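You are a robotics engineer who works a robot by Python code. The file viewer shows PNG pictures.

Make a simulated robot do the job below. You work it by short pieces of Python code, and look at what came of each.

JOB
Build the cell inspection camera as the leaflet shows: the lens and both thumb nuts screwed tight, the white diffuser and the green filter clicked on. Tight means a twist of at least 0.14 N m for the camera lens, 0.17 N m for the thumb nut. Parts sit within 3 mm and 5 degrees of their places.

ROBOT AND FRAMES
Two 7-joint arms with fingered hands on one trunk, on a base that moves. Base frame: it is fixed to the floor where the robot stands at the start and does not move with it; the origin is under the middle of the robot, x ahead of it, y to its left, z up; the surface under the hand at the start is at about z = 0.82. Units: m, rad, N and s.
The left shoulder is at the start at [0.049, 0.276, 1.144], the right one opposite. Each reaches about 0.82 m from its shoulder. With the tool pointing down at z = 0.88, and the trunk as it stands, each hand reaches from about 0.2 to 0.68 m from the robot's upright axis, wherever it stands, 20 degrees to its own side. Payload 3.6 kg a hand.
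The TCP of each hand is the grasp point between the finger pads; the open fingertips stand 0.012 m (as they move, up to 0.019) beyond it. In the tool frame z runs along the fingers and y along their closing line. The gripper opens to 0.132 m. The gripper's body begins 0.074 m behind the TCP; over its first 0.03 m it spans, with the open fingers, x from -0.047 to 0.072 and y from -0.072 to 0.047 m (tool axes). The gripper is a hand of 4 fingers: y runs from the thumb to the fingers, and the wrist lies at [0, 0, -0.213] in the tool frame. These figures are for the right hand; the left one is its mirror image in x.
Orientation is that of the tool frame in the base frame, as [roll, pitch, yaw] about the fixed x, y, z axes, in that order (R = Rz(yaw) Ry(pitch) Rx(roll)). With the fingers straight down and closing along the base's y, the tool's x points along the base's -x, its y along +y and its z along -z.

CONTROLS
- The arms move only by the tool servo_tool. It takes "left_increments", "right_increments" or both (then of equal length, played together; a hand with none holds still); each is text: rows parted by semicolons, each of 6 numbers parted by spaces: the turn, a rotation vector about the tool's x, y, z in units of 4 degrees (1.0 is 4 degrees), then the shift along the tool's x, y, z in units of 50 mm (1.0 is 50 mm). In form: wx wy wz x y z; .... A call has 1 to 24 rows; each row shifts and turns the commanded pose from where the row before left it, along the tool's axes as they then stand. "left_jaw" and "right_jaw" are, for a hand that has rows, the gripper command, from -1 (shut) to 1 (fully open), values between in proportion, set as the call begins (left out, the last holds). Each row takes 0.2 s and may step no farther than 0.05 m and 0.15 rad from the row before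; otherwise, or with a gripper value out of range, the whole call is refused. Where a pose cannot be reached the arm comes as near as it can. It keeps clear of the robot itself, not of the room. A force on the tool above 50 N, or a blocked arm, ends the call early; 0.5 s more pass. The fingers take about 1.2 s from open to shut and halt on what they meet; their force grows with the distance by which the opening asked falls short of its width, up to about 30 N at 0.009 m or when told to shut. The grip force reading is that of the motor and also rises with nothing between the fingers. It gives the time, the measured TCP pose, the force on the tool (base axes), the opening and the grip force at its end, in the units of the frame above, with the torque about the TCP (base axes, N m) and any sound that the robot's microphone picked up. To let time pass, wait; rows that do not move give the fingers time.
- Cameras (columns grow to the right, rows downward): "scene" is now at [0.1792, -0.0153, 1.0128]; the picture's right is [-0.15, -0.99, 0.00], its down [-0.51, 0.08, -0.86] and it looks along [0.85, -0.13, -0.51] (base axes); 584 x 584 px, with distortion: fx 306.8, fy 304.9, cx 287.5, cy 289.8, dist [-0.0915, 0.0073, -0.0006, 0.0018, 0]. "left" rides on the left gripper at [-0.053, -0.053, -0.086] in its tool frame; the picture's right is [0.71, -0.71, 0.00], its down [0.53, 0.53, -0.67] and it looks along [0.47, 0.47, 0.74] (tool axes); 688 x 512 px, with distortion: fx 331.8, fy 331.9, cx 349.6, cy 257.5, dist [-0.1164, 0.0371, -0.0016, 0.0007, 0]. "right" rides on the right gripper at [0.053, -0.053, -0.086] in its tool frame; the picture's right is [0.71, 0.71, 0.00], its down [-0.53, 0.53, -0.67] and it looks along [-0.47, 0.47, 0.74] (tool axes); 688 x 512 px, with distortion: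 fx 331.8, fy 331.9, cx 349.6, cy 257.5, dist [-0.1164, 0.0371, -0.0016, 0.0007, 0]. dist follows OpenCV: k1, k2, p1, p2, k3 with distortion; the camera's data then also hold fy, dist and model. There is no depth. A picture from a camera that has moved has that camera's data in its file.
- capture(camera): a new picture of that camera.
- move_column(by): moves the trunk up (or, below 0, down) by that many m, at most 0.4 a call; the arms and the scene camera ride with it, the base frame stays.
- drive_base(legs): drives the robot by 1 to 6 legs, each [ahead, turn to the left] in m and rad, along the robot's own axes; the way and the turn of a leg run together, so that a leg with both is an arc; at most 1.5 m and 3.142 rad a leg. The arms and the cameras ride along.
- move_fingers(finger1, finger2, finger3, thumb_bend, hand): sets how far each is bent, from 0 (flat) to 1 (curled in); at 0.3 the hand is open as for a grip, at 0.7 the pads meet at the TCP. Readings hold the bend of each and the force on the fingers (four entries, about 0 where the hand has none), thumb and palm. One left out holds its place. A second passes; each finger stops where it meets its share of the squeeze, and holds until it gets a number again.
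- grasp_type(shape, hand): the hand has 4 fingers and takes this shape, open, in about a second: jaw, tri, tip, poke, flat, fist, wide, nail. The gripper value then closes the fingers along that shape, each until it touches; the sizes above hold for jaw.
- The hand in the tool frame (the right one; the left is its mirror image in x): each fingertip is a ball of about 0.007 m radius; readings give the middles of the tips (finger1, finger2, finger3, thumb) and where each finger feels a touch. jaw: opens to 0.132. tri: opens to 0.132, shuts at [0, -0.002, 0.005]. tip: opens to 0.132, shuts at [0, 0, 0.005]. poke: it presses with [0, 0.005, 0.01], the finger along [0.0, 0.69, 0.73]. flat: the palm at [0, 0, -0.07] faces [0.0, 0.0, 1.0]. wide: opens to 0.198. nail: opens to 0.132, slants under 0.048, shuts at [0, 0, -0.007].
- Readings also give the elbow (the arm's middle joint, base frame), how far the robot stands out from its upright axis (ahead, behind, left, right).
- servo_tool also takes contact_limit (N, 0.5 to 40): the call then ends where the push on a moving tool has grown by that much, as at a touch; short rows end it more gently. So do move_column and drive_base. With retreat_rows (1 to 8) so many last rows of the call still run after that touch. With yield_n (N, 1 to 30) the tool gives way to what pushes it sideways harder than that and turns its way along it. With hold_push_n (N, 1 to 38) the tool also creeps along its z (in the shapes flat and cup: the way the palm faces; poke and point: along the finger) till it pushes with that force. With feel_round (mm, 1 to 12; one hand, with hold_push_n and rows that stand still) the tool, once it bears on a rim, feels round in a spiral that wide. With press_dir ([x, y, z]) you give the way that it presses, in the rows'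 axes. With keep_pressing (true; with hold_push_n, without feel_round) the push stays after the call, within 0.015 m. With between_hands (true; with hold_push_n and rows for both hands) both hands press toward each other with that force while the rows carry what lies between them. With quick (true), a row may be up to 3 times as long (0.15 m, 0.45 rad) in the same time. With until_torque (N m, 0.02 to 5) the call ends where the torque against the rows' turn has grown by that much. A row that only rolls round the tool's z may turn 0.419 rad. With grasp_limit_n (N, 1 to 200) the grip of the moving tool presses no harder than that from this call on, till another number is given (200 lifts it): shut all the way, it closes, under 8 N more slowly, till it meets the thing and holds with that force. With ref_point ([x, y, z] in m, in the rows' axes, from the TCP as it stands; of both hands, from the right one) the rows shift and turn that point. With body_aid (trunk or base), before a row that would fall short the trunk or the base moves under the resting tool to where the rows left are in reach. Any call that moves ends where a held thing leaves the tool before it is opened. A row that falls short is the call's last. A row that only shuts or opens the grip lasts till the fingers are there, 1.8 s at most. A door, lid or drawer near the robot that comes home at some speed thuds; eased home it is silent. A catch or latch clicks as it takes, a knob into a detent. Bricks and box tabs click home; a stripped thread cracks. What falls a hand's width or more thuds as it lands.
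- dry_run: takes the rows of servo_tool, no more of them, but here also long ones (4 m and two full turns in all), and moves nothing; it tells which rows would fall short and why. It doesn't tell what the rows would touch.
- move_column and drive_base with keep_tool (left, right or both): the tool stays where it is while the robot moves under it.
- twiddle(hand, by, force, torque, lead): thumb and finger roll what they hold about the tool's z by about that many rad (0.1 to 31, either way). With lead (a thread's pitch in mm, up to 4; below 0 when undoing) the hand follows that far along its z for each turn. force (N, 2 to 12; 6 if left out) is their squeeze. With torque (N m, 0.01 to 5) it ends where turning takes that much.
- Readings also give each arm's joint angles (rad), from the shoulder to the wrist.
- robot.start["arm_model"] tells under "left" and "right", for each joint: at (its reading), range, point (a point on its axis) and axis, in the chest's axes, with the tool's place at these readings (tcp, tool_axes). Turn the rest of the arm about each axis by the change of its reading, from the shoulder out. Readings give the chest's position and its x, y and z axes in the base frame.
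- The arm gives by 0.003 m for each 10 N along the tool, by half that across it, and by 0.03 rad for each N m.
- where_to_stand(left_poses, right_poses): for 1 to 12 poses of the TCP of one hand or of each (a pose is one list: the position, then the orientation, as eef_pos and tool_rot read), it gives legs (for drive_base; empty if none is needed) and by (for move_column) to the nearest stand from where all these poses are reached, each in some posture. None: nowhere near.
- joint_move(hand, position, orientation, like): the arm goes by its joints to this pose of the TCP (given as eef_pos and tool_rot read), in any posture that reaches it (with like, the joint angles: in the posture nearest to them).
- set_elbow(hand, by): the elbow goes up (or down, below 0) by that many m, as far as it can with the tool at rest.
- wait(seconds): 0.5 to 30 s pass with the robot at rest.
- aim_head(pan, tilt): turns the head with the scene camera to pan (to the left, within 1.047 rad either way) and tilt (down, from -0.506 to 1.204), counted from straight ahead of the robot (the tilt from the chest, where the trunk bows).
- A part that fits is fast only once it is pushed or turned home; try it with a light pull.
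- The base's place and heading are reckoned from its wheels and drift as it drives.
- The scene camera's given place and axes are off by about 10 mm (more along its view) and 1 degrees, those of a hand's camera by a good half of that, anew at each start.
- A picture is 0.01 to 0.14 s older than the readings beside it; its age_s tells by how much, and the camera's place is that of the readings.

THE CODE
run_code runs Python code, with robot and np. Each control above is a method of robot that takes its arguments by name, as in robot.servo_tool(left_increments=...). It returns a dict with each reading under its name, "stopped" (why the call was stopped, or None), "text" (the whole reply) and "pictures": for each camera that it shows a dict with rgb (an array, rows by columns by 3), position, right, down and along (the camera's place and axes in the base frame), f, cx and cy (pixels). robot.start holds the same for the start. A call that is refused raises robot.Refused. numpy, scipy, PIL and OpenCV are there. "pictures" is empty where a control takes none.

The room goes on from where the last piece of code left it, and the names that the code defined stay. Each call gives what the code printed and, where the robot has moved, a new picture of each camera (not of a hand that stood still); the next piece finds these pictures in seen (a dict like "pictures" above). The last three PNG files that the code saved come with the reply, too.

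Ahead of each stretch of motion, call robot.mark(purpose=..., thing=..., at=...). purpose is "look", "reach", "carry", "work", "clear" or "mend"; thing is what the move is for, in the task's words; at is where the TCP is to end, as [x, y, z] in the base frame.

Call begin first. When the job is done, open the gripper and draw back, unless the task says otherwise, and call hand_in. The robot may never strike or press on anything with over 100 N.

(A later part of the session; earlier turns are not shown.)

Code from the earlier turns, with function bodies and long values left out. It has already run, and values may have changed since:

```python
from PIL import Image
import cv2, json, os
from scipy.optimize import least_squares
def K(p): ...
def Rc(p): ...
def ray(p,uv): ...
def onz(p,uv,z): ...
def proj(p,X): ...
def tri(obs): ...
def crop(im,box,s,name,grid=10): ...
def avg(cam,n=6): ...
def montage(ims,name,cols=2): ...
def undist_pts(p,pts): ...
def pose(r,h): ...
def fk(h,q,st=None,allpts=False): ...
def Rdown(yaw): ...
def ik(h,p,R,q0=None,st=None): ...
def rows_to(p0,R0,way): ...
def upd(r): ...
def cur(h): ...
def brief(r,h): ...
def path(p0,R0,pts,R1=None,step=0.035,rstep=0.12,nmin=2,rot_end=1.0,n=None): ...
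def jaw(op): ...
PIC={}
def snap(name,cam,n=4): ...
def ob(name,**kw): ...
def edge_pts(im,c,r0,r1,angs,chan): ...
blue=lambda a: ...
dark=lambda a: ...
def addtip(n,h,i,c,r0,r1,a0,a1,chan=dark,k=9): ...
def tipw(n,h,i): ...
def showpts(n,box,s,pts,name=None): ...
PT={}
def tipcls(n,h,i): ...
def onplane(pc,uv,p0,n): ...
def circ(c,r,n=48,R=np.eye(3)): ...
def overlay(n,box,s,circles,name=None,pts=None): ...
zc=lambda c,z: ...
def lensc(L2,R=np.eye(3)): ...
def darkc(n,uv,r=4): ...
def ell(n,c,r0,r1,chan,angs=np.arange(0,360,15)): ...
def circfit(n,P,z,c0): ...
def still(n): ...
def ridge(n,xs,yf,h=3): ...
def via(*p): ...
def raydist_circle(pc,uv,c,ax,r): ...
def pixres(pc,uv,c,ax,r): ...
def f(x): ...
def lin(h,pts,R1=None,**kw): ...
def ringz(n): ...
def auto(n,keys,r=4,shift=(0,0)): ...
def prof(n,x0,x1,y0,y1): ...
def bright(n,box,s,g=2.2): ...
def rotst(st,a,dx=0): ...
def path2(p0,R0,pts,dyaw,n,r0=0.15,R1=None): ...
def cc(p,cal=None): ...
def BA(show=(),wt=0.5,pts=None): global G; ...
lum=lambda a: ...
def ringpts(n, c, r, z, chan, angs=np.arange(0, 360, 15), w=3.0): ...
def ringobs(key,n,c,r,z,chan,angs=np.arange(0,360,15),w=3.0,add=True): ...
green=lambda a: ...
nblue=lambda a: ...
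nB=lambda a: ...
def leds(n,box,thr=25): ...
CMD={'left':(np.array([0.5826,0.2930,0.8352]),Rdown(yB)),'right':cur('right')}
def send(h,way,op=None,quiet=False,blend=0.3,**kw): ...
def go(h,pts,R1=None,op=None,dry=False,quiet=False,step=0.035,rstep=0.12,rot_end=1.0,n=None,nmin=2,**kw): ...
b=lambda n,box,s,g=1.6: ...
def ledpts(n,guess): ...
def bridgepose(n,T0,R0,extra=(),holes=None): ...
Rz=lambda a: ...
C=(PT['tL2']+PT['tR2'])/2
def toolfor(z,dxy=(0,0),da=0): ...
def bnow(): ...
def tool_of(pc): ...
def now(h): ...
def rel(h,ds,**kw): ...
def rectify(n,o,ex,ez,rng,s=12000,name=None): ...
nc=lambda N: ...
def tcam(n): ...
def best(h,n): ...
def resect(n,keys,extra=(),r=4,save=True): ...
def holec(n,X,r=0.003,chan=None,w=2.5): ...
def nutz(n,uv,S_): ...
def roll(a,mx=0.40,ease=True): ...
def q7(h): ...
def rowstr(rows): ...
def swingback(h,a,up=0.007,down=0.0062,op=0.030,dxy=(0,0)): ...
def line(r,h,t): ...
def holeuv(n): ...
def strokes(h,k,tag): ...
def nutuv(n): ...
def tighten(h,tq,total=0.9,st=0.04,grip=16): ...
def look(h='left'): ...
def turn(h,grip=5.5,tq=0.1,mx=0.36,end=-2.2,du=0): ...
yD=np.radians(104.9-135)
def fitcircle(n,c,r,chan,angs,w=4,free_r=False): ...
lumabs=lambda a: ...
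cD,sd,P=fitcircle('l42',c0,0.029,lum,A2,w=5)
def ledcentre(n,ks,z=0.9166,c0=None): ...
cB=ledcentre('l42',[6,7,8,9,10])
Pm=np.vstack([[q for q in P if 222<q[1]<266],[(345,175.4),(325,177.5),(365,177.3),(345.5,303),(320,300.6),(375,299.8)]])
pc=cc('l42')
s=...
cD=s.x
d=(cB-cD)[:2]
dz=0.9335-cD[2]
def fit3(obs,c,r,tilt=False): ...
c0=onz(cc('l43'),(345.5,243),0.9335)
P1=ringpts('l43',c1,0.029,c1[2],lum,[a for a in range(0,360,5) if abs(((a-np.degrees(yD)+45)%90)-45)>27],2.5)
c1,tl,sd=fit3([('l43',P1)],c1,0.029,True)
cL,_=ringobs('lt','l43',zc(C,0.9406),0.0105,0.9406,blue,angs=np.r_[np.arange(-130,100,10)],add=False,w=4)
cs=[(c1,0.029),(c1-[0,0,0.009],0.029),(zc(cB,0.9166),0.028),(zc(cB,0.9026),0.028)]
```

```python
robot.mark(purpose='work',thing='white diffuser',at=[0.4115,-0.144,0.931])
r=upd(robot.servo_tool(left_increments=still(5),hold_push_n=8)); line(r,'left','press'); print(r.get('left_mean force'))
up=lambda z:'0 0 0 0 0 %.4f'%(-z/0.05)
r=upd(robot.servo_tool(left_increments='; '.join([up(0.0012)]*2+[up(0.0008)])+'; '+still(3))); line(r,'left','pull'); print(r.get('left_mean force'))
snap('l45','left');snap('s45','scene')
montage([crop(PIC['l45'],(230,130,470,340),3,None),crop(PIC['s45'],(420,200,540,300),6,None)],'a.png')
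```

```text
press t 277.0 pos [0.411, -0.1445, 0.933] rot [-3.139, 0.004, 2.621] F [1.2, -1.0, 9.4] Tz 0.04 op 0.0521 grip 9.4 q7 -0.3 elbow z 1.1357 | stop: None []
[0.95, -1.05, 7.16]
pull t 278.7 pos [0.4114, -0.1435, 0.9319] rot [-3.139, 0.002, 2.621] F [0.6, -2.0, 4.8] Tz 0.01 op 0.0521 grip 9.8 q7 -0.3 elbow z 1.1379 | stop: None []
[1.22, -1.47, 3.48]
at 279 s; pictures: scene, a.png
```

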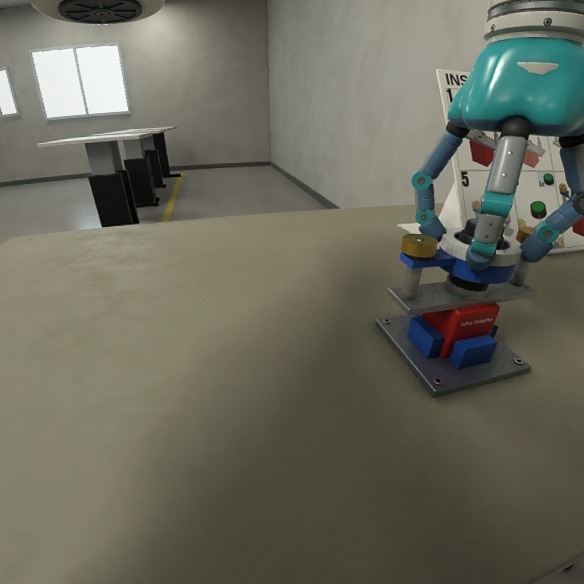

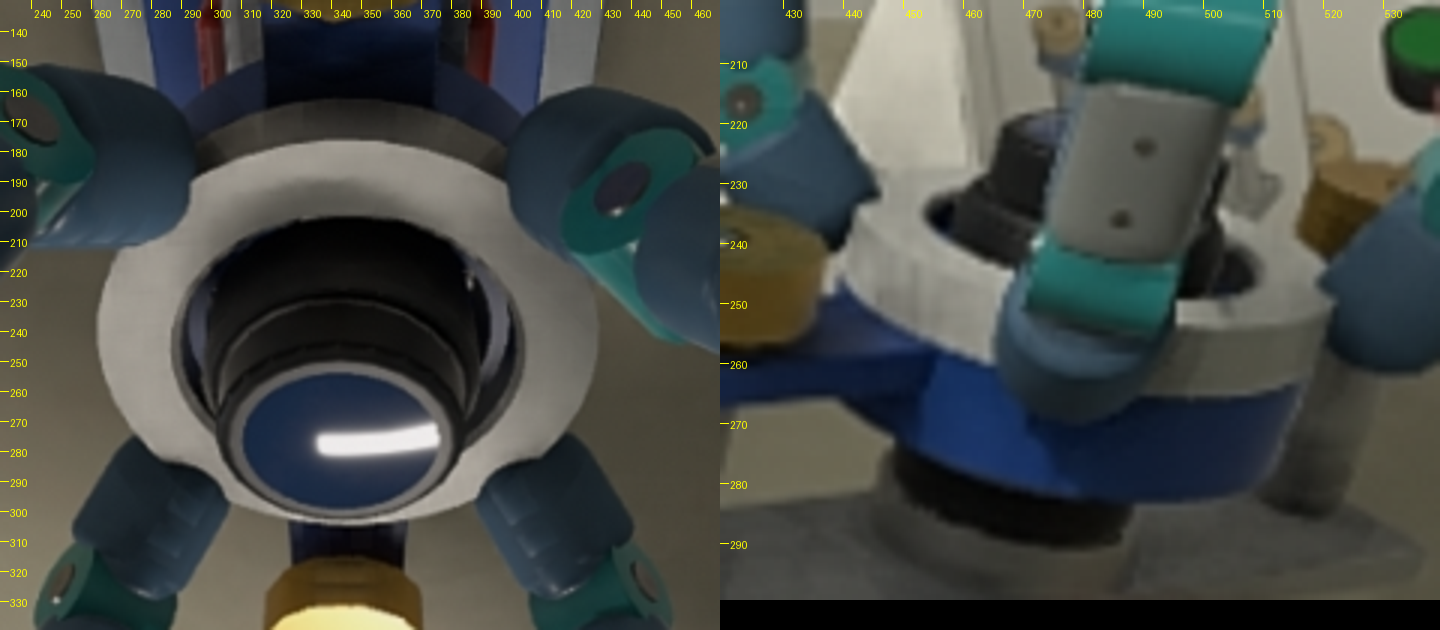

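```python
r=upd(robot.servo_tool(left_increments='; '.join([up(0.001)]*2)+'; '+still(3))); line(r,'left','pull'); print(r.get('left_mean force'))
snap('l46','left');snap('s46','scene')
montage([crop(PIC['l46'],(230,130,470,340),3,None),crop(PIC['s46'],(420,200,540,300),6,None)],'a.png')
```

```text
pull t 280.2 pos [0.4117, -0.1448, 0.9337] rot [-3.141, 0.004, 2.622] F [0.2, -0.4, -3.1] Tz 0.04 op 0.0519 grip 10.1 q7 -0.3 elbow z 1.1382 | stop: None []
[1.01, 0.24, -2.84]
at 280 s; pictures: scene, a.png
```

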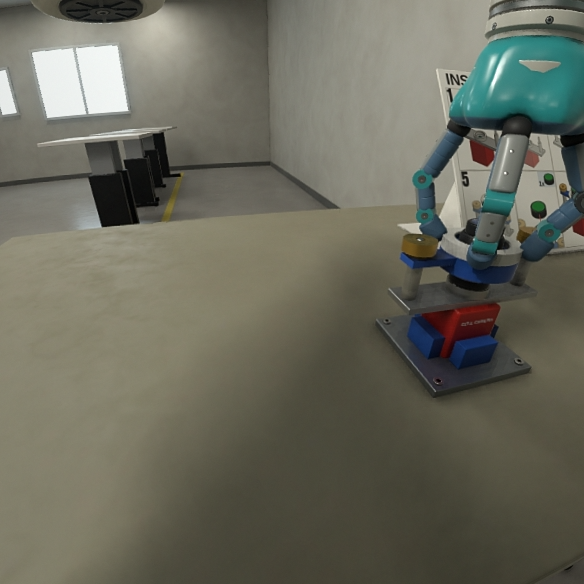

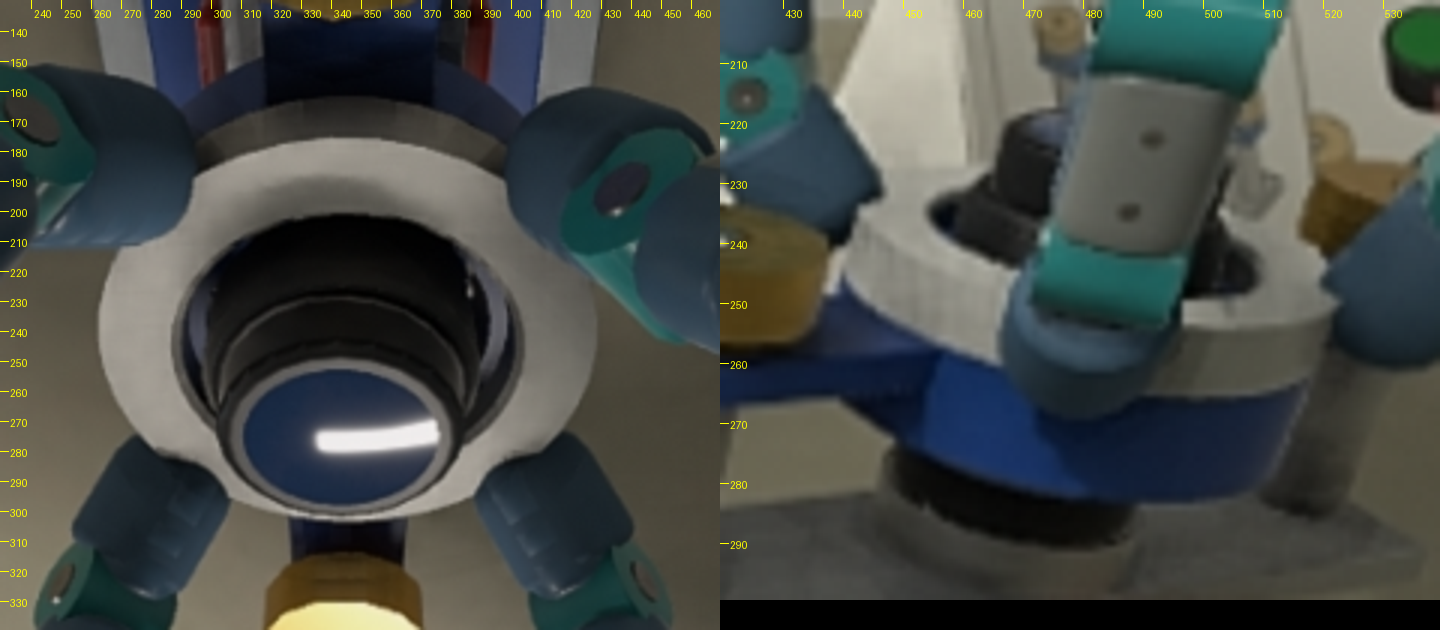

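```python
CMD['left']=(np.array([0.4113,-0.1443,0.9335]),Rdown(yD))
robot.mark(purpose='clear',thing='white diffuser',at=[0.52,0.14,1.04])
r=rel('left',[[0,0,0],[0,0,0.004],[0,0,0.018],[0,0,0.042]],op=0.068,quiet=True)
F=PT['filt'].copy(); yF=0.245
robot.mark(purpose='reach',thing='green filter',at=[F[0],F[1],0.8335])
r=upd(robot.grasp_type(shape='jaw',hand='right'))
CMD['right']=((cur('right')[0]+now('right')[0])/2,cur('right')[1])
wl=path(*CMD['left'],[[0.413,-0.14,1.03],[0.52,0.14,1.04]],Rdown(yD),n=13)
wr=path(*CMD['right'],[[F[0],F[1],0.95],[F[0],F[1],0.866]],Rdown(yF),n=13)
a=dict(left_increments=rows_to(*CMD['left'],wl),right_increments=rows_to(*CMD['right'],wr))
t=robot.dry_run(**a)['text']; print(t); assert 'fall short' not in t
r=upd(robot.servo_tool(**a,right_jaw=jaw(0.046))); brief(r,'right'); print(r['left_eef_pos'])
CMD['left']=wl[-1]; CMD['right']=wr[-1]
snap('r47','right');snap('s47','scene')
montage([overlay('r47',(270,120,430,270),4,[(F,0.0145),(F,0.016),(F-[0,0,0.012],0.016)]),crop(PIC['s47'],(385,205,560,320),4,None)],'a.png')
```

```text
err mm [-0.8 -1.4  0.6] deg [-0.09 -0.08  0.33] | stopped: None
every row is in reach
left fingertips at the last pose, as now bent (base frame): [[0.553, 0.121, 1.034], [0.539, 0.176, 1.034], [0.484, 0.161, 1.035], [0.499, 0.106, 1.035]]
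right fingertips at the last pose, as now bent (base frame): [[0.323, -0.417, 0.859], [0.374, -0.33, 0.859], [0.462, -0.383, 0.859], [0.409, -0.47, 0.86]]
t 286.9 stopped: None
   eef_pos [0.3909, -0.3995, 0.8646]
   tool_rot [-3.138, 0.006, -2.9]
   force [-0.1, 0.2, -1.5]
   ft_torque [-0.02, -0.05, 0.0]
   opening 0.0466
   grip_force 0.1
   finger forces [0.0, 0.0, 0.0, 0.0, 0.1, 0.1]
   fingertips [[0.0292, 0.0006, 0.0051], [0.0, 0.0298, 0.005], [-0.0289, -0.0008, 0.0047], [-0.0005, -0.0295, 0.0054]]
   joint angles [1.251, 0.929, -1.18, 1.571, 1.466, -1.504, -1.3]
  >> left joints allow a turn about the tool's z of: [2.269, -3.84]
  >> right joints allow a turn about the tool's z of: [4.363, -1.571]
   base [0.0057, 0.0161, -0.376] chest [0.015, 0.0162, 1.1199]
[0.518, 0.1401, 1.0395]
at 287 s; pictures: scene, right, left, a.png
```

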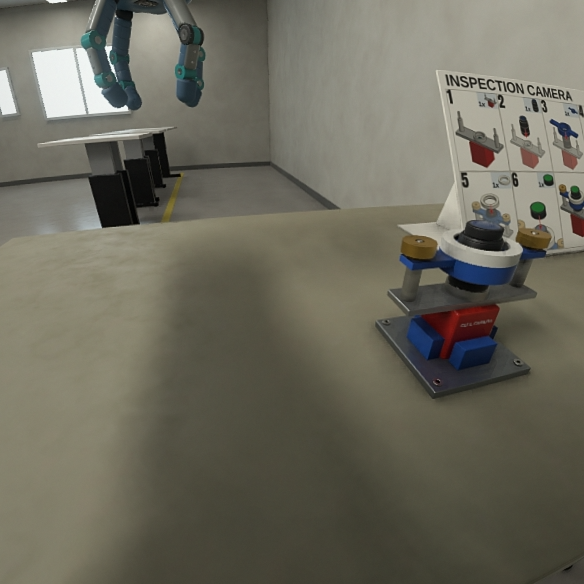

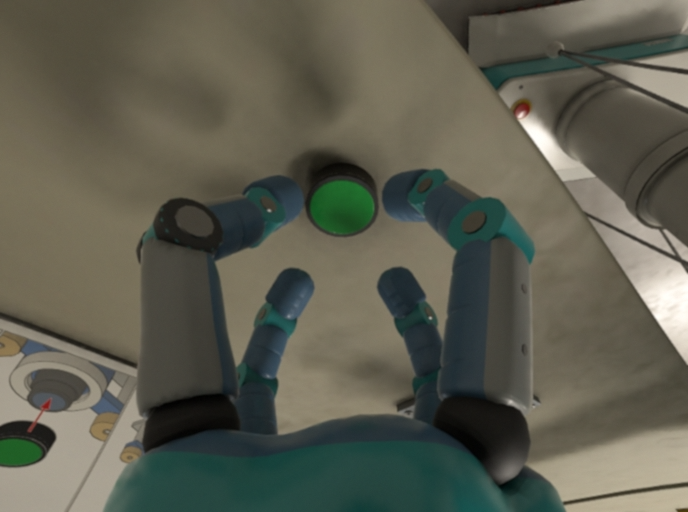

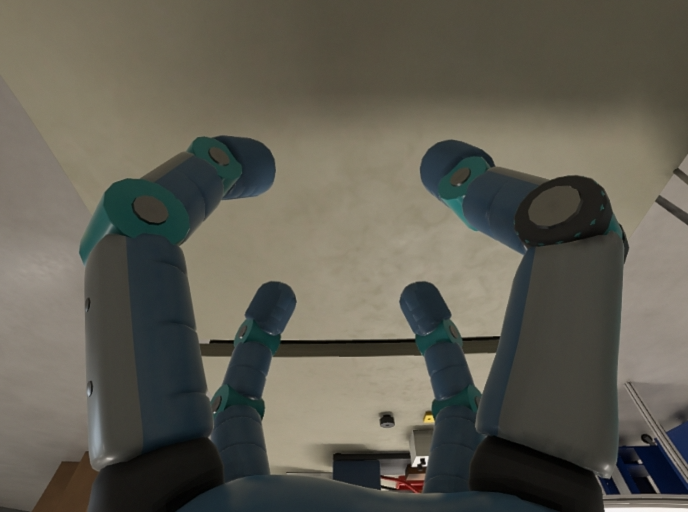

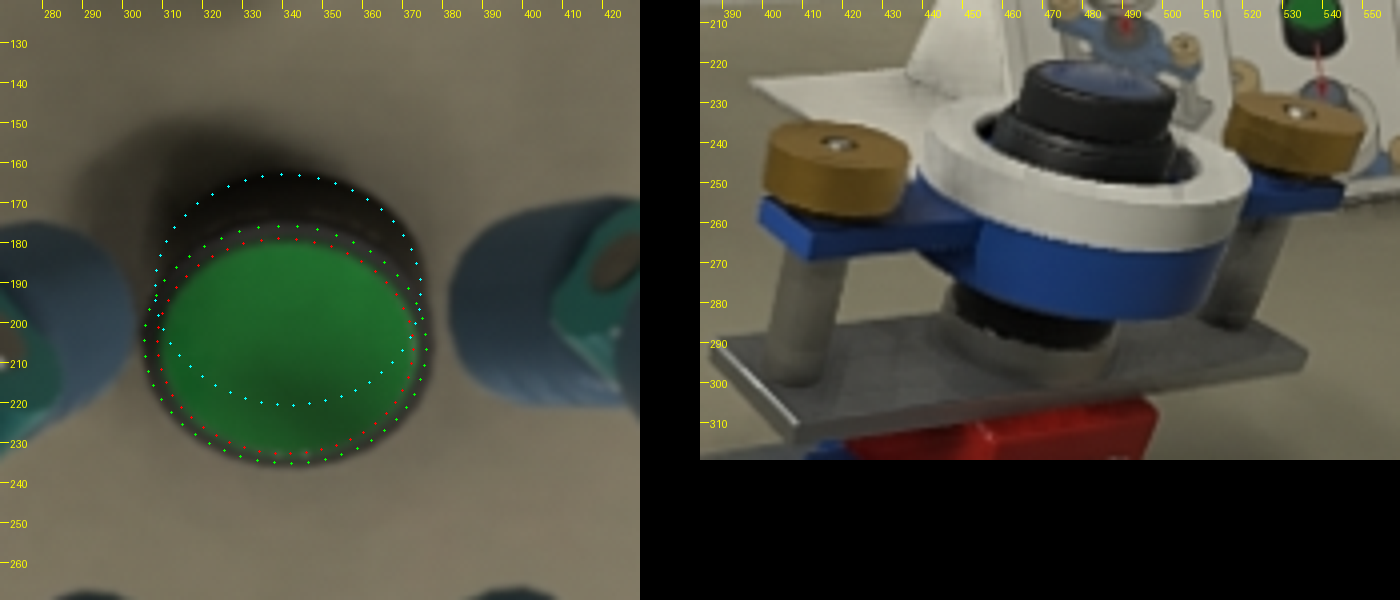

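```python
p=best('right','r47')
c,rr=ringobs('f','r47',F,0.0145,F[2],green,add=False)
pc=cc('r47'); tc=tcam('r47'); X=tc['position']+Rc(tc)@Rc(pc).T@(c-pc['position']); d=cur('right')[1]@X; print('filter in tool',X,d)
dz=0.8332-p[2]
r=rel('right',[[d[0]*.6,d[1]*.6,dz*.3],[d[0],d[1],dz*.65],[d[0],d[1],dz*.88],[d[0],d[1],dz]],op=0.042,quiet=True,blend=0.1); print(r['right_force'])
r=upd(robot.servo_tool(right_increments=still(2),right_jaw=-1,grasp_limit_n=12)); brief(r,'right'); print(r.get('right_touch'))
snap('r48','right'); crop(PIC['r48'],(260,170,430,330),5,'a.png')
```

```text
cmd [ 0.3923 -0.4004  0.866 ] read [ 0.3909 -0.3995  0.8646] cam [ 0.391  -0.3994  0.865 ]
f r47 [ 0.3921 -0.3999  0.8303] 0.0145 6e-05
filter in tool [-0.0008 -0.0005  0.0348] [ 0.0011 -0.0004 -0.0348]
   err mm [ 0.1 -1.5 -0.1] deg [-0.12 -0.38 -0.2 ] | stopped: None
[0.2, 0.3, -0.1]
t 289.2 stopped: None
   eef_pos [0.3931, -0.4028, 0.8336]
   tool_rot [-3.138, 0.006, -2.9]
   force [-0.1, 0.0, 0.0]
   ft_torque [0.03, 0.0, 0.01]
   opening 0.0269
   grip_force 11.8
   finger forces [10.6, 11.0, 10.7, 0.1, 11.4, 0.1]
   fingertips [[0.0214, -0.0007, 0.0044], [0.0005, 0.0222, 0.005], [-0.0199, 0.0, 0.0053], [-0.0001, -0.0187, 0.0054]]
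   joint angles [1.206, 0.901, -1.199, 1.541, 1.422, -1.457, -1.314]
  >> right joints allow a turn about the tool's z of: [4.363, -1.571]
   base [0.0057, 0.0161, -0.376] chest [0.015, 0.0162, 1.1199]
[[0.0172, -0.0002, 0.0038], [0.0002, 0.0173, 0.0051], [-0.0155, 0.0, 0.0053], [0.0002, -0.0151, 0.0043]]
at 289 s; pictures: scene, right, a.png
```

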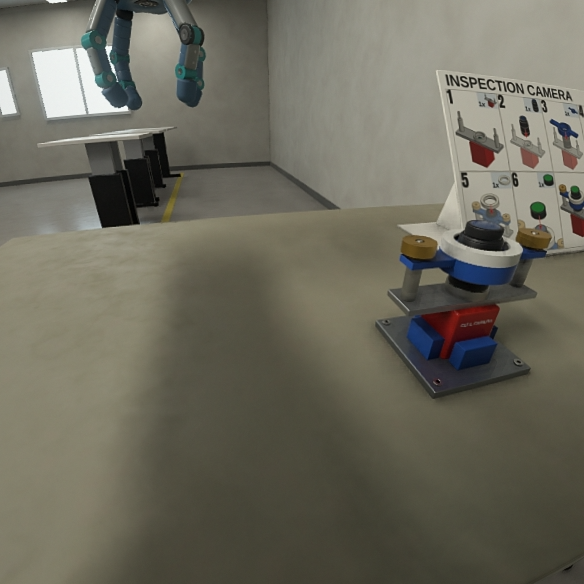

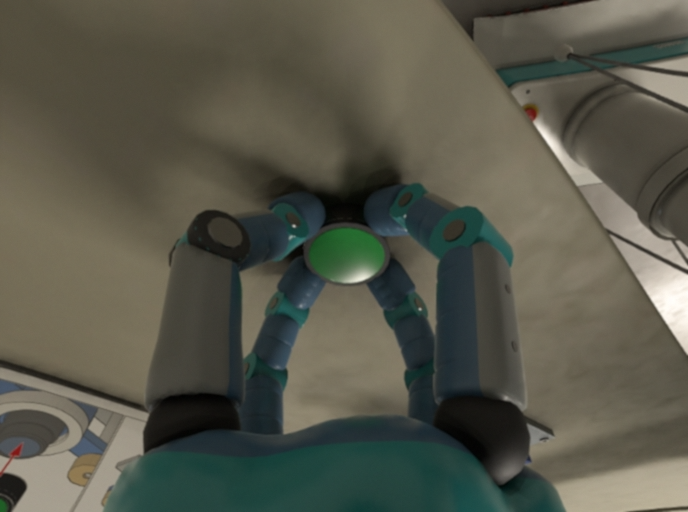

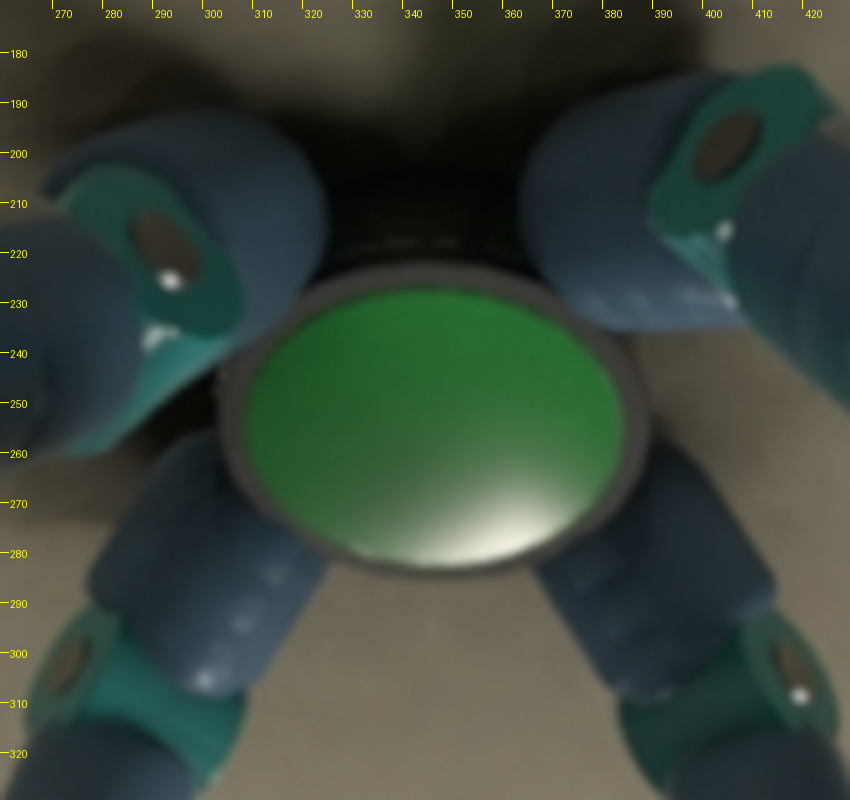

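```python
LC=np.array([0.4127,-0.1436,0.9406]); tg=LC[:2]+[0.001,-0.0009]; p=CMD['right'][0]
robot.mark(purpose='carry',thing='green filter',at=[tg[0],tg[1],0.947])
pts=[[p[0],p[1],0.93],[0.402,-0.28,0.995],[tg[0],tg[1],1.0],[tg[0],tg[1],0.960]]
Rf=Rdown(yF)
w=path(*CMD['right'],pts,Rf,step=0.03); print(np.array([a for a,b in w])[-8:])
t=robot.dry_run(right_increments=rows_to(*CMD['right'],w))['text']; print(t); assert t.startswith('every row')
r=send('right',w,blend=0.1)
snap('r49','right');snap('s49','scene')
montage([crop(PIC['r49'],(250,130,440,320),3.5,None),crop(PIC['s49'],(420,170,560,290),5.5,None)],'a.png')
```

```text
[[ 0.4034 -0.265   0.9908]
 [ 0.4057 -0.2374  0.9955]
 [ 0.408  -0.2108  0.9976]
 [ 0.4101 -0.1862  0.9976]
 [ 0.412  -0.1642  0.995 ]
 [ 0.4134 -0.1478  0.9862]
 [ 0.4137 -0.1445  0.9713]
 [ 0.4137 -0.1445  0.96  ]]
every row is in reach
right fingertips at the last pose, as now bent (base frame): [[0.393, -0.149, 0.954], [0.408, -0.122, 0.954], [0.433, -0.139, 0.954], [0.418, -0.162, 0.954]]
t 293.0 stopped: None
   eef_pos [0.4138, -0.1449, 0.9592]
   tool_rot [-3.136, 0.006, -2.9]
   force [-0.3, 0.5, 0.0]
   ft_torque [-0.01, 0.04, 0.01]
   opening 0.0275
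   grip_force 11.9
   finger forces [11.1, 12.1, 11.4, 0.0, 12.5, 0.0]
   fingertips [[0.0199, -0.0004, 0.0048], [0.0005, 0.0222, 0.005], [-0.0199, 0.0, 0.0053], [-0.0001, -0.0187, 0.0054]]
   joint angles [1.585, 0.422, -1.178, 1.524, 1.571, -1.663, -0.775]
  >> right joints allow a turn about the tool's z of: [3.84, -2.094]
   base [0.0057, 0.0161, -0.376] chest [0.0151, 0.0169, 1.1211]
   err mm [ 0.1 -0.4 -0.8] deg [-0.23 -0.41 -0.2 ] | stopped: None
at 293 s; pictures: scene, right, a.png
```

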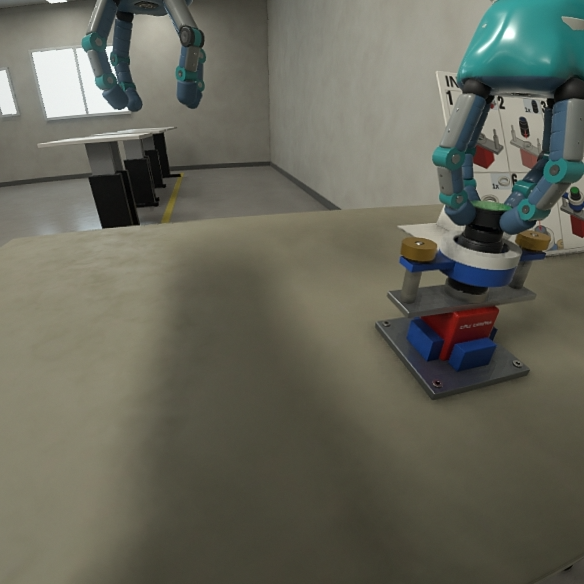

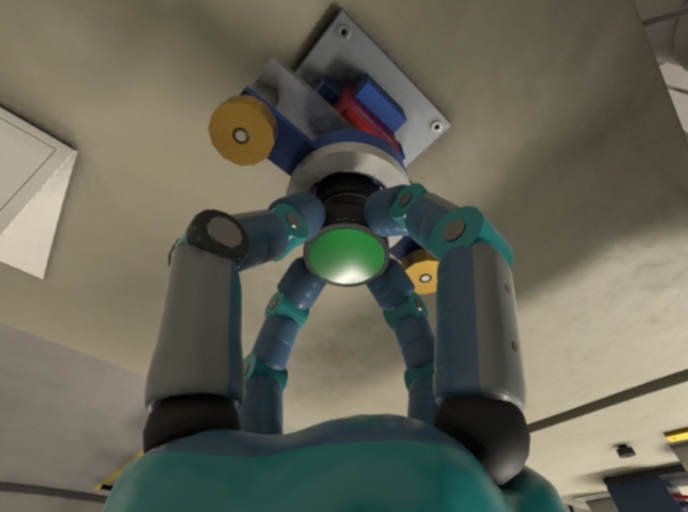

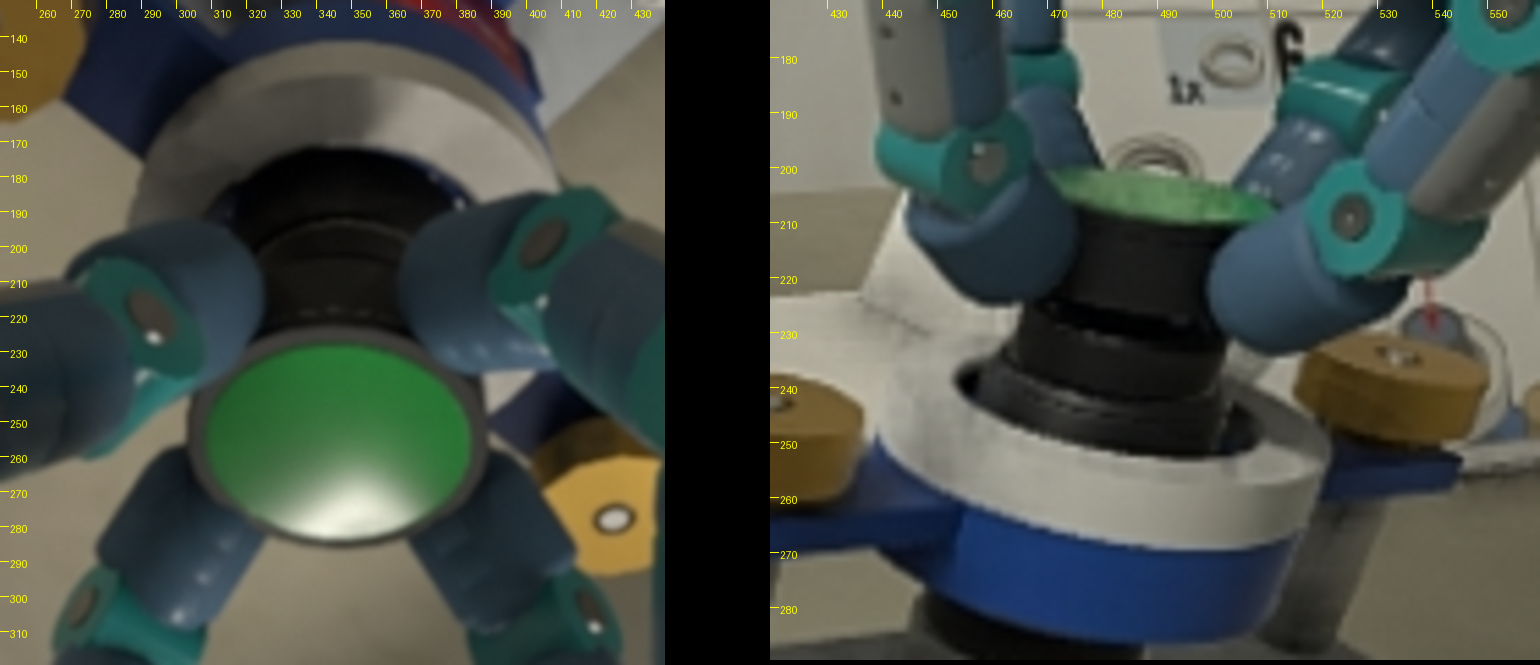

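```python
def brightc(n,uv,r=7):
    a=PIC[n]['rgb'].astype(float)[...,2]; c=np.array(uv,float)
    for _ in range(4):
        yy,xx=np.mgrid[int(c[1])-r-1:int(c[1])+r+3,int(c[0])-r-1:int(c[0])+r+3]; v=a[yy,xx]; m=np.hypot(xx-c[0],yy-c[1])<=r
        w=np.clip((v-v[m].min())/(v[m].max()-v[m].min())-0.4,0,0.3)*m; c=np.array([(w*xx).sum(),(w*yy).sum()])/w.sum()
    return tuple(c)
uR=brightc('r49',(240,135.5),8); uL=brightc('r49',(425.3,277.7),6); print(uR,uL)
resect('r49',['sNL','sNR'],r=5,extra=[(PT['tR2'],uR),(PT['tL2'],uL)]); resect('s49',['sNL','sNR'],r=3)
p=best('right','r49')
gch=lambda a:a[...,1]-a[...,0]
A3=[a for a in range(0,360,8) if abs(((a-59+180)%360)-180)>60]
c0=onz(cc('r49'),(346,257),p[2]-0.003)
Pg=ringpts('r49',c0,0.0145,c0[2],gch,A3,4); Pw=ringpts('r49',c0,0.0145,c0[2],lum,[a for a in range(0,360,8) if abs(((a-59+180)%360)-180)<35],4)
cF,tl,sd=fit3([('r49',np.vstack([Pg,Pw]))],c0,0.0145,True); print('filter top',cF,tl,sd)
sL=onz(cc('r49'),uL,0.9305); sR=onz(cc('r49'),uR,0.9305); mid=(sL+sR)/2; print('mid',mid,'off',(cF-mid)*1000)
cs=[(cF,0.0145),(cF-[0,0,0.012],0.0165),(zc(mid,0.9406),0.013),(zc(mid,0.9326),0.0152)]
montage([overlay('r49',(280,160,410,300),5,cs),overlay('s49',(445,185,535,265),8.5,cs)],'a.png')
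```

```text
(np.float64(240.46206600942995), np.float64(135.53493356193744)) (np.float64(425.05333224436464), np.float64(277.9815419797452))
r49 corr [-0.8  0.4  1.3 -0.1 -0.5 -0.9] res [[0.2, 0.4], [0.3, 0.1], [-0.3, -0.2], [0.0, -0.2]]
s49 corr [-0.  -0.1 -0.1  0.1  0.   0.1] res [[0.1, 0.1], [-0.1, -0.1]]
cmd [ 0.4137 -0.1445  0.9599] read [ 0.4138 -0.1449  0.9592] cam [ 0.4138 -0.1441  0.9589]
filter top [ 0.413  -0.1431  0.9567] [0.9717 0.3379] 0.04307506254551239
mid [ 0.4125 -0.1429  0.9305] off [ 0.4448 -0.1119 26.208 ]
at 293 s; pictures: a.png
```

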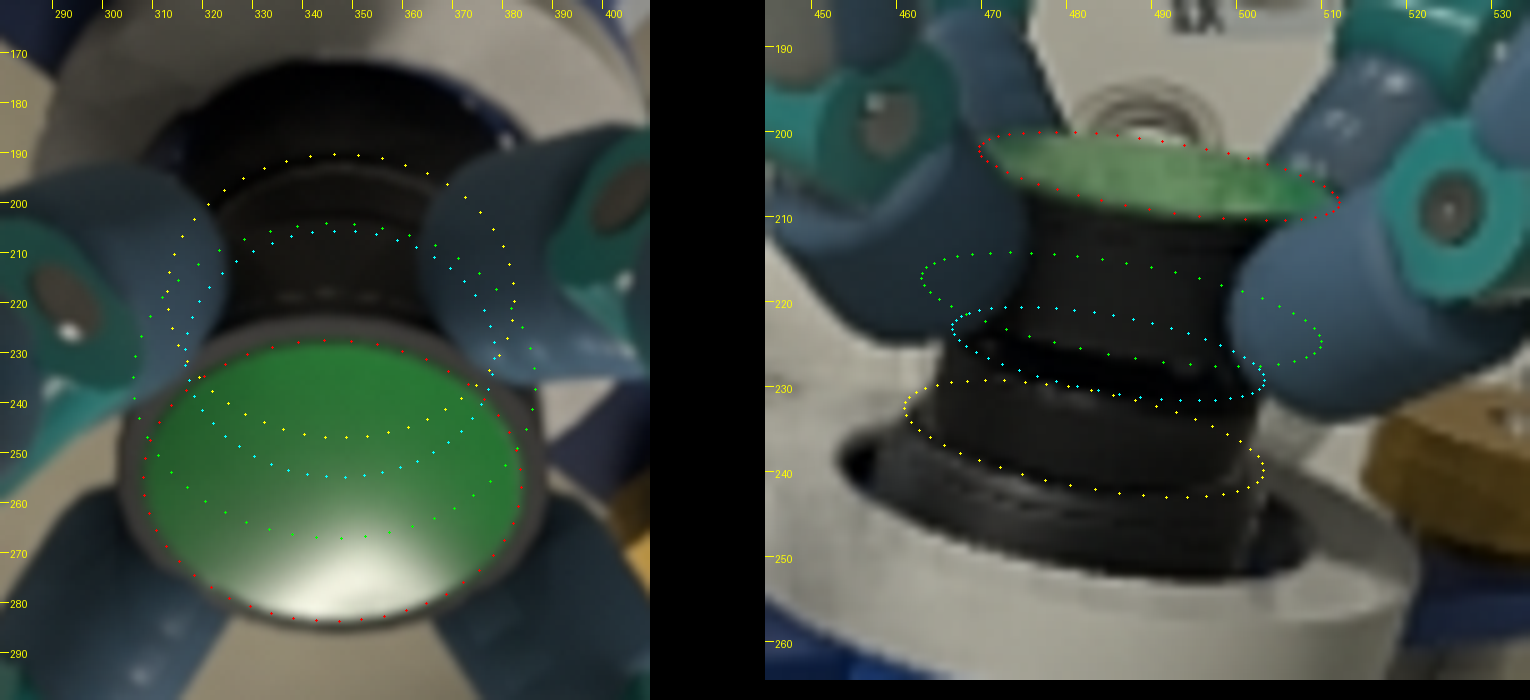

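```python
r=rel('right',[[-0.0003,0,-z] for z in(0.002,0.004,0.006,0.008,0.0095,0.011,0.012,0.013,0.014,0.015)],contact_limit=5)
snap('r50','right');snap('s50','scene'); resect('s50',['sNL','sNR'],r=3); best('right','r50')
cs=[(zc(mid,0.9446),0.0145),(zc(mid,0.9326),0.0165)]
montage([crop(PIC['r50'],(280,160,410,300),5,None),overlay('s50',(445,185,535,265),8.5,cs)],'a.png')
```

```text
t 295.8 stopped: stopped in row 10 (right hand): the force on the tool changed by as much as was asked; the commanded pose now lies on the row's line, as far along as the tool got
   eef_pos [0.4124, -0.1444, 0.9466]
   tool_rot [-3.136, 0.007, -2.9]
   force [0.4, -1.4, 2.5]
   ft_torque [0.0, 0.02, -0.02]
   opening 0.0281
   grip_force 11.6
   finger forces [11.1, 11.9, 11.9, 0.0, 12.9, 0.1]
   fingertips [[0.0213, 0.0003, 0.0048], [-0.0006, 0.0214, 0.005], [-0.0199, 0.0, 0.0053], [-0.0001, -0.0187, 0.0054]]
   joint angles [1.564, 0.419, -1.19, 1.529, 1.55, -1.648, -0.771]
  >> right joints allow a turn about the tool's z of: [3.84, -2.094]
  >> heard: snap
  >> stopped in row 10 (right hand): the force on the tool changed by as much as was asked; the commanded pose now lies on the row's line, as far along as the tool got
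   base [0.0057, 0.0161, -0.376] chest [0.015, 0.0168, 1.1211]
   err mm [-1.   0.1  1.7] deg [-0.19 -0.43 -0.18] | stopped: stopped in row 10 (right hand): the force on the tool changed by as much as was asked; the commanded pose now lies on the row's line, as far along as the tool got
s50 corr [-0.  -0.1 -0.1  0.1  0.1  0. ] res [[0.1, 0.1], [-0.1, -0.1]]
cmd [ 0.4124 -0.1444  0.9466] read [ 0.4124 -0.1444  0.9466] cam [ 0.4133 -0.1444  0.9469]
at 296 s; pictures: scene, right, a.png
```

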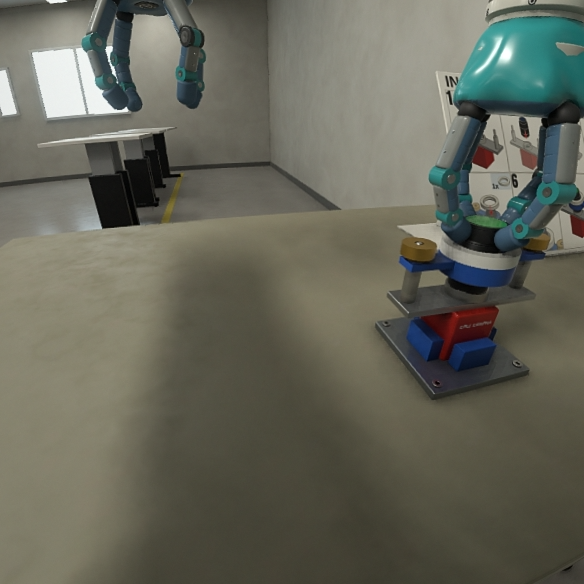

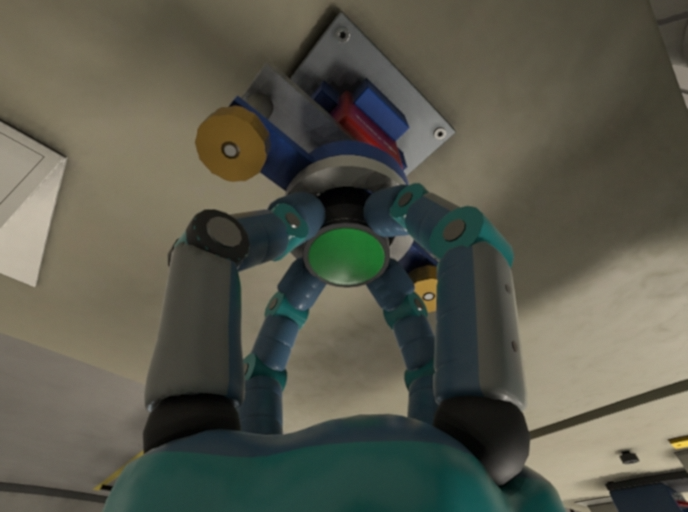

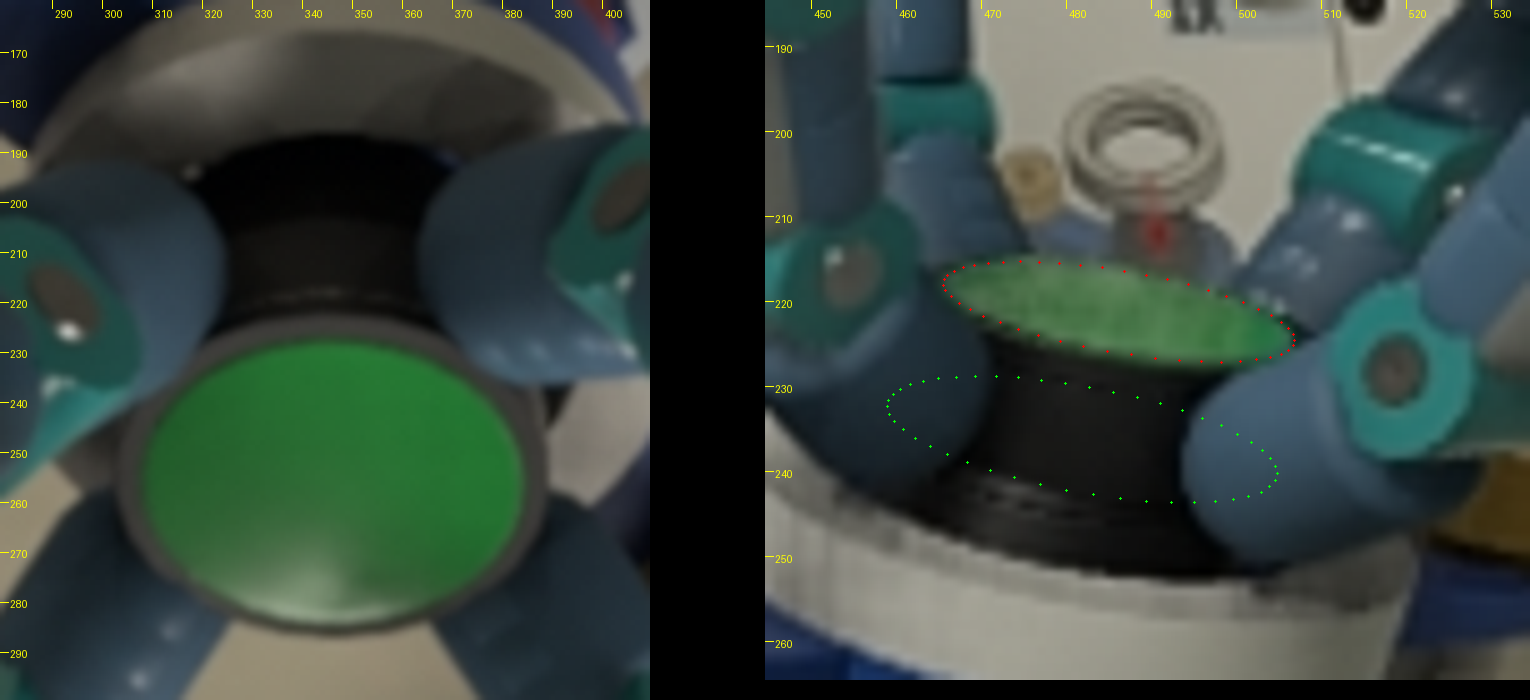

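```python
robot.mark(purpose='work',thing='green filter',at=[0.413,-0.1444,0.946])
r=upd(robot.servo_tool(right_increments='; '.join([up(-0.0008)]*2)+'; '+still(2))); line(r,'right','press'); fz=r['right_mean force'][2]; print(r['right_mean force'])
dz=float(np.clip((fz+2.3)/3200,0.001,0.0042))
r=upd(robot.servo_tool(right_increments='; '.join([up(dz/3)]*3)+'; '+still(3))); line(r,'right','pull'); print(dz,r['right_mean force'])
snap('s51','scene'); resect('s51',['sNL','sNR'],r=3); overlay('s51',(445,185,535,265),8.5,cs,'a.png')
```

```text
press t 296.6 pos [0.4121, -0.1444, 0.9464] rot [-3.135, 0.007, -2.9] F [2.1, -1.9, 3.7] Tz 0.01 op 0.0279 grip 12.3 q7 -0.77 elbow z 1.1397 | stop: None []
[2.42, -1.59, 4.45]
pull t 297.9 pos [0.4123, -0.1446, 0.9468] rot [-3.138, 0.002, -2.901] F [0.9, -0.7, 1.0] Tz 0.0 op 0.0281 grip 12.4 q7 -0.773 elbow z 1.1397 | stop: None []
0.002109375 [1.03, -0.46, 0.55]
s51 corr [-0.  -0.1 -0.1  0.2  0.   0.1] res [[0.1, 0.1], [-0.1, -0.1]]
at 298 s; pictures: scene, a.png
```

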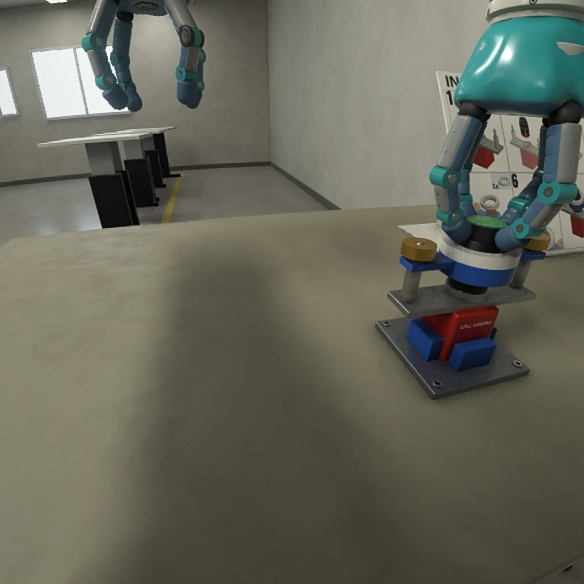

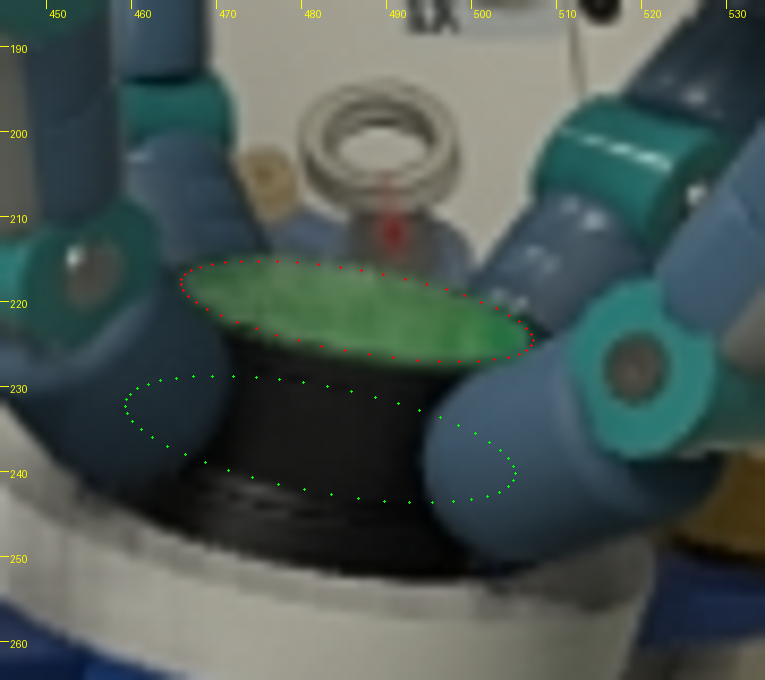

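```python
r=upd(robot.servo_tool(right_increments='; '.join([up(0.0006)]*2)+'; '+still(3))); line(r,'right','pull'); print(r['right_mean force'])
snap('s52','scene'); resect('s52',['sNL','sNR'],r=3); overlay('s52',(445,185,535,265),8.5,cs,'a.png')
```

```text
pull t 299.4 pos [0.4132, -0.1449, 0.947] rot [-3.14, 0.002, -2.901] F [0.7, 0.8, -3.1] Tz 0.02 op 0.0279 grip 12.1 q7 -0.773 elbow z 1.1397 | stop: None []
[0.38, 0.38, -2.74]
s52 corr [ 0.  -0.1 -0.1  0.   0.   0.1] res [[0.1, 0.0], [-0.1, -0.0]]
at 299 s; pictures: scene, a.png
```

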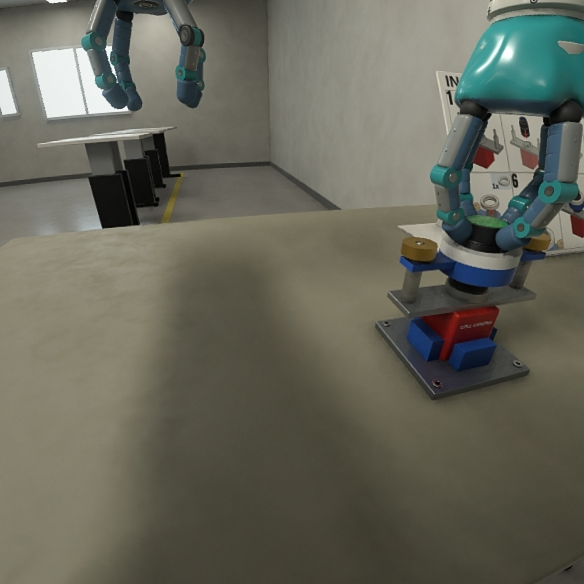

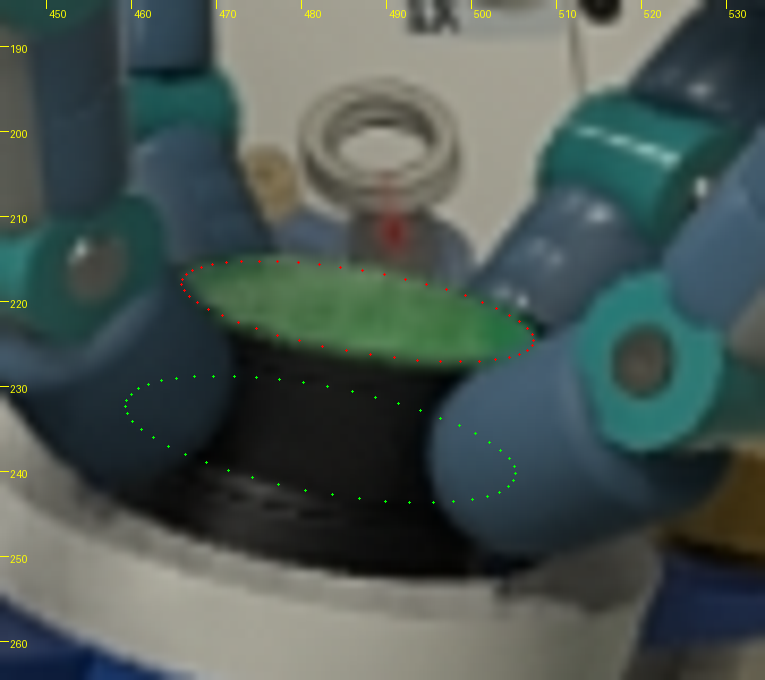

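```python
robot.mark(purpose='work',thing='camera lens',at=[0.413,-0.1444,0.946])
y0=r['right_tool_rot'][2]
r=upd(robot.servo_tool(right_increments=up(-0.0013)+'; '+'; '.join(['0 0 %.3f 0 0 0'%(0.012/np.radians(4))]*8),until_torque=0.17)); brief(r,'right'); print('turned',y0-r['right_tool_rot'][2])
```

```text
t 301.7 stopped: None
   eef_pos [0.4144, -0.1446, 0.946]
   tool_rot [-3.14, 0.0, -2.994]
   force [0.1, -2.7, 2.4]
   ft_torque [-0.01, 0.01, 0.04]
   opening 0.0279
   grip_force 12.1
   finger forces [11.3, 11.8, 10.6, 0.0, 12.8, 0.0]
   fingertips [[0.0203, 0.0002, 0.0049], [-0.0002, 0.0219, 0.0053], [-0.0199, 0.0, 0.0053], [-0.0001, -0.0187, 0.0054]]
   joint angles [1.562, 0.414, -1.189, 1.52, 1.552, -1.653, -0.682]
  >> right joints allow a turn about the tool's z of: [3.665, -2.269]
   base [0.0057, 0.0161, -0.376] chest [0.0149, 0.0168, 1.1212]
turned 0.09300000000000042
at 302 s; pictures: scene, right
```

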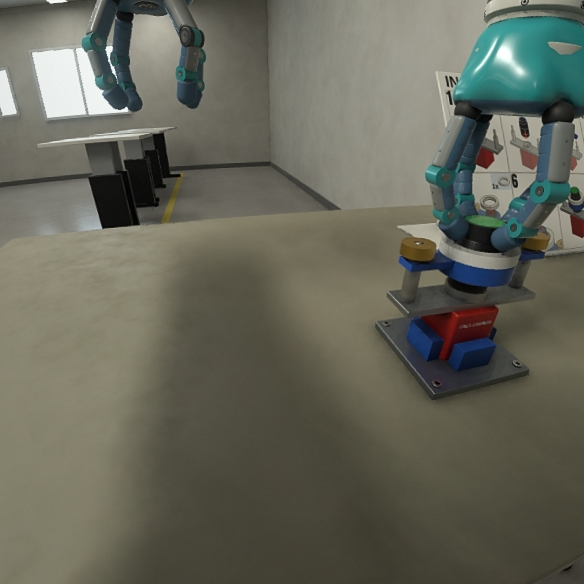

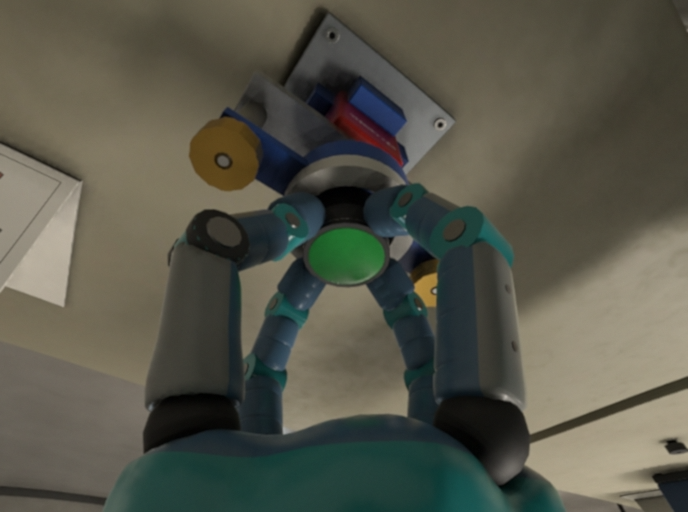

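```python
snap('s53','scene',16); resect('s53',['sNL','sNR'],r=3)
def unwrap(n,z0,z1,rad,g=3.0):
    pc=cc(n); a=np.radians(np.arange(85,215,0.125)); z=np.arange(z1,z0,-0.000035); A_,Z_=np.meshgrid(a,z)
    X=np.stack([mid[0]+rad*np.cos(A_),mid[1]+rad*np.sin(A_),Z_],-1); uv=proj(pc,X.reshape(-1,3)).reshape(A_.shape+(2,)).astype(np.float32)
    return Image.fromarray(cv2.remap(np.clip(pc['rgb'].astype(float)*g,0,255).astype(np.uint8),uv[...,0],uv[...,1],cv2.INTER_CUBIC))
resect('s47',['sNL','sNR'],r=3)
montage([unwrap(n,0.8865,0.8965,0.0152) for n in('s47','s50','s52','s53')],'a.png',1)
montage([b(n,(440,275,495,305),12,3) for n in('s50','s51','s52','s53')],'b.png',2)
```

```text
s53 corr [-0.  -0.1 -0.1  0.1  0.   0.1] res [[0.1, 0.1], [-0.1, -0.1]]
s47 corr [-0.  -0.  -0.   0.2  0.1  0. ] res [[0.1, 0.0], [-0.1, -0.0]]
at 302 s; pictures: a.png, b.png
```

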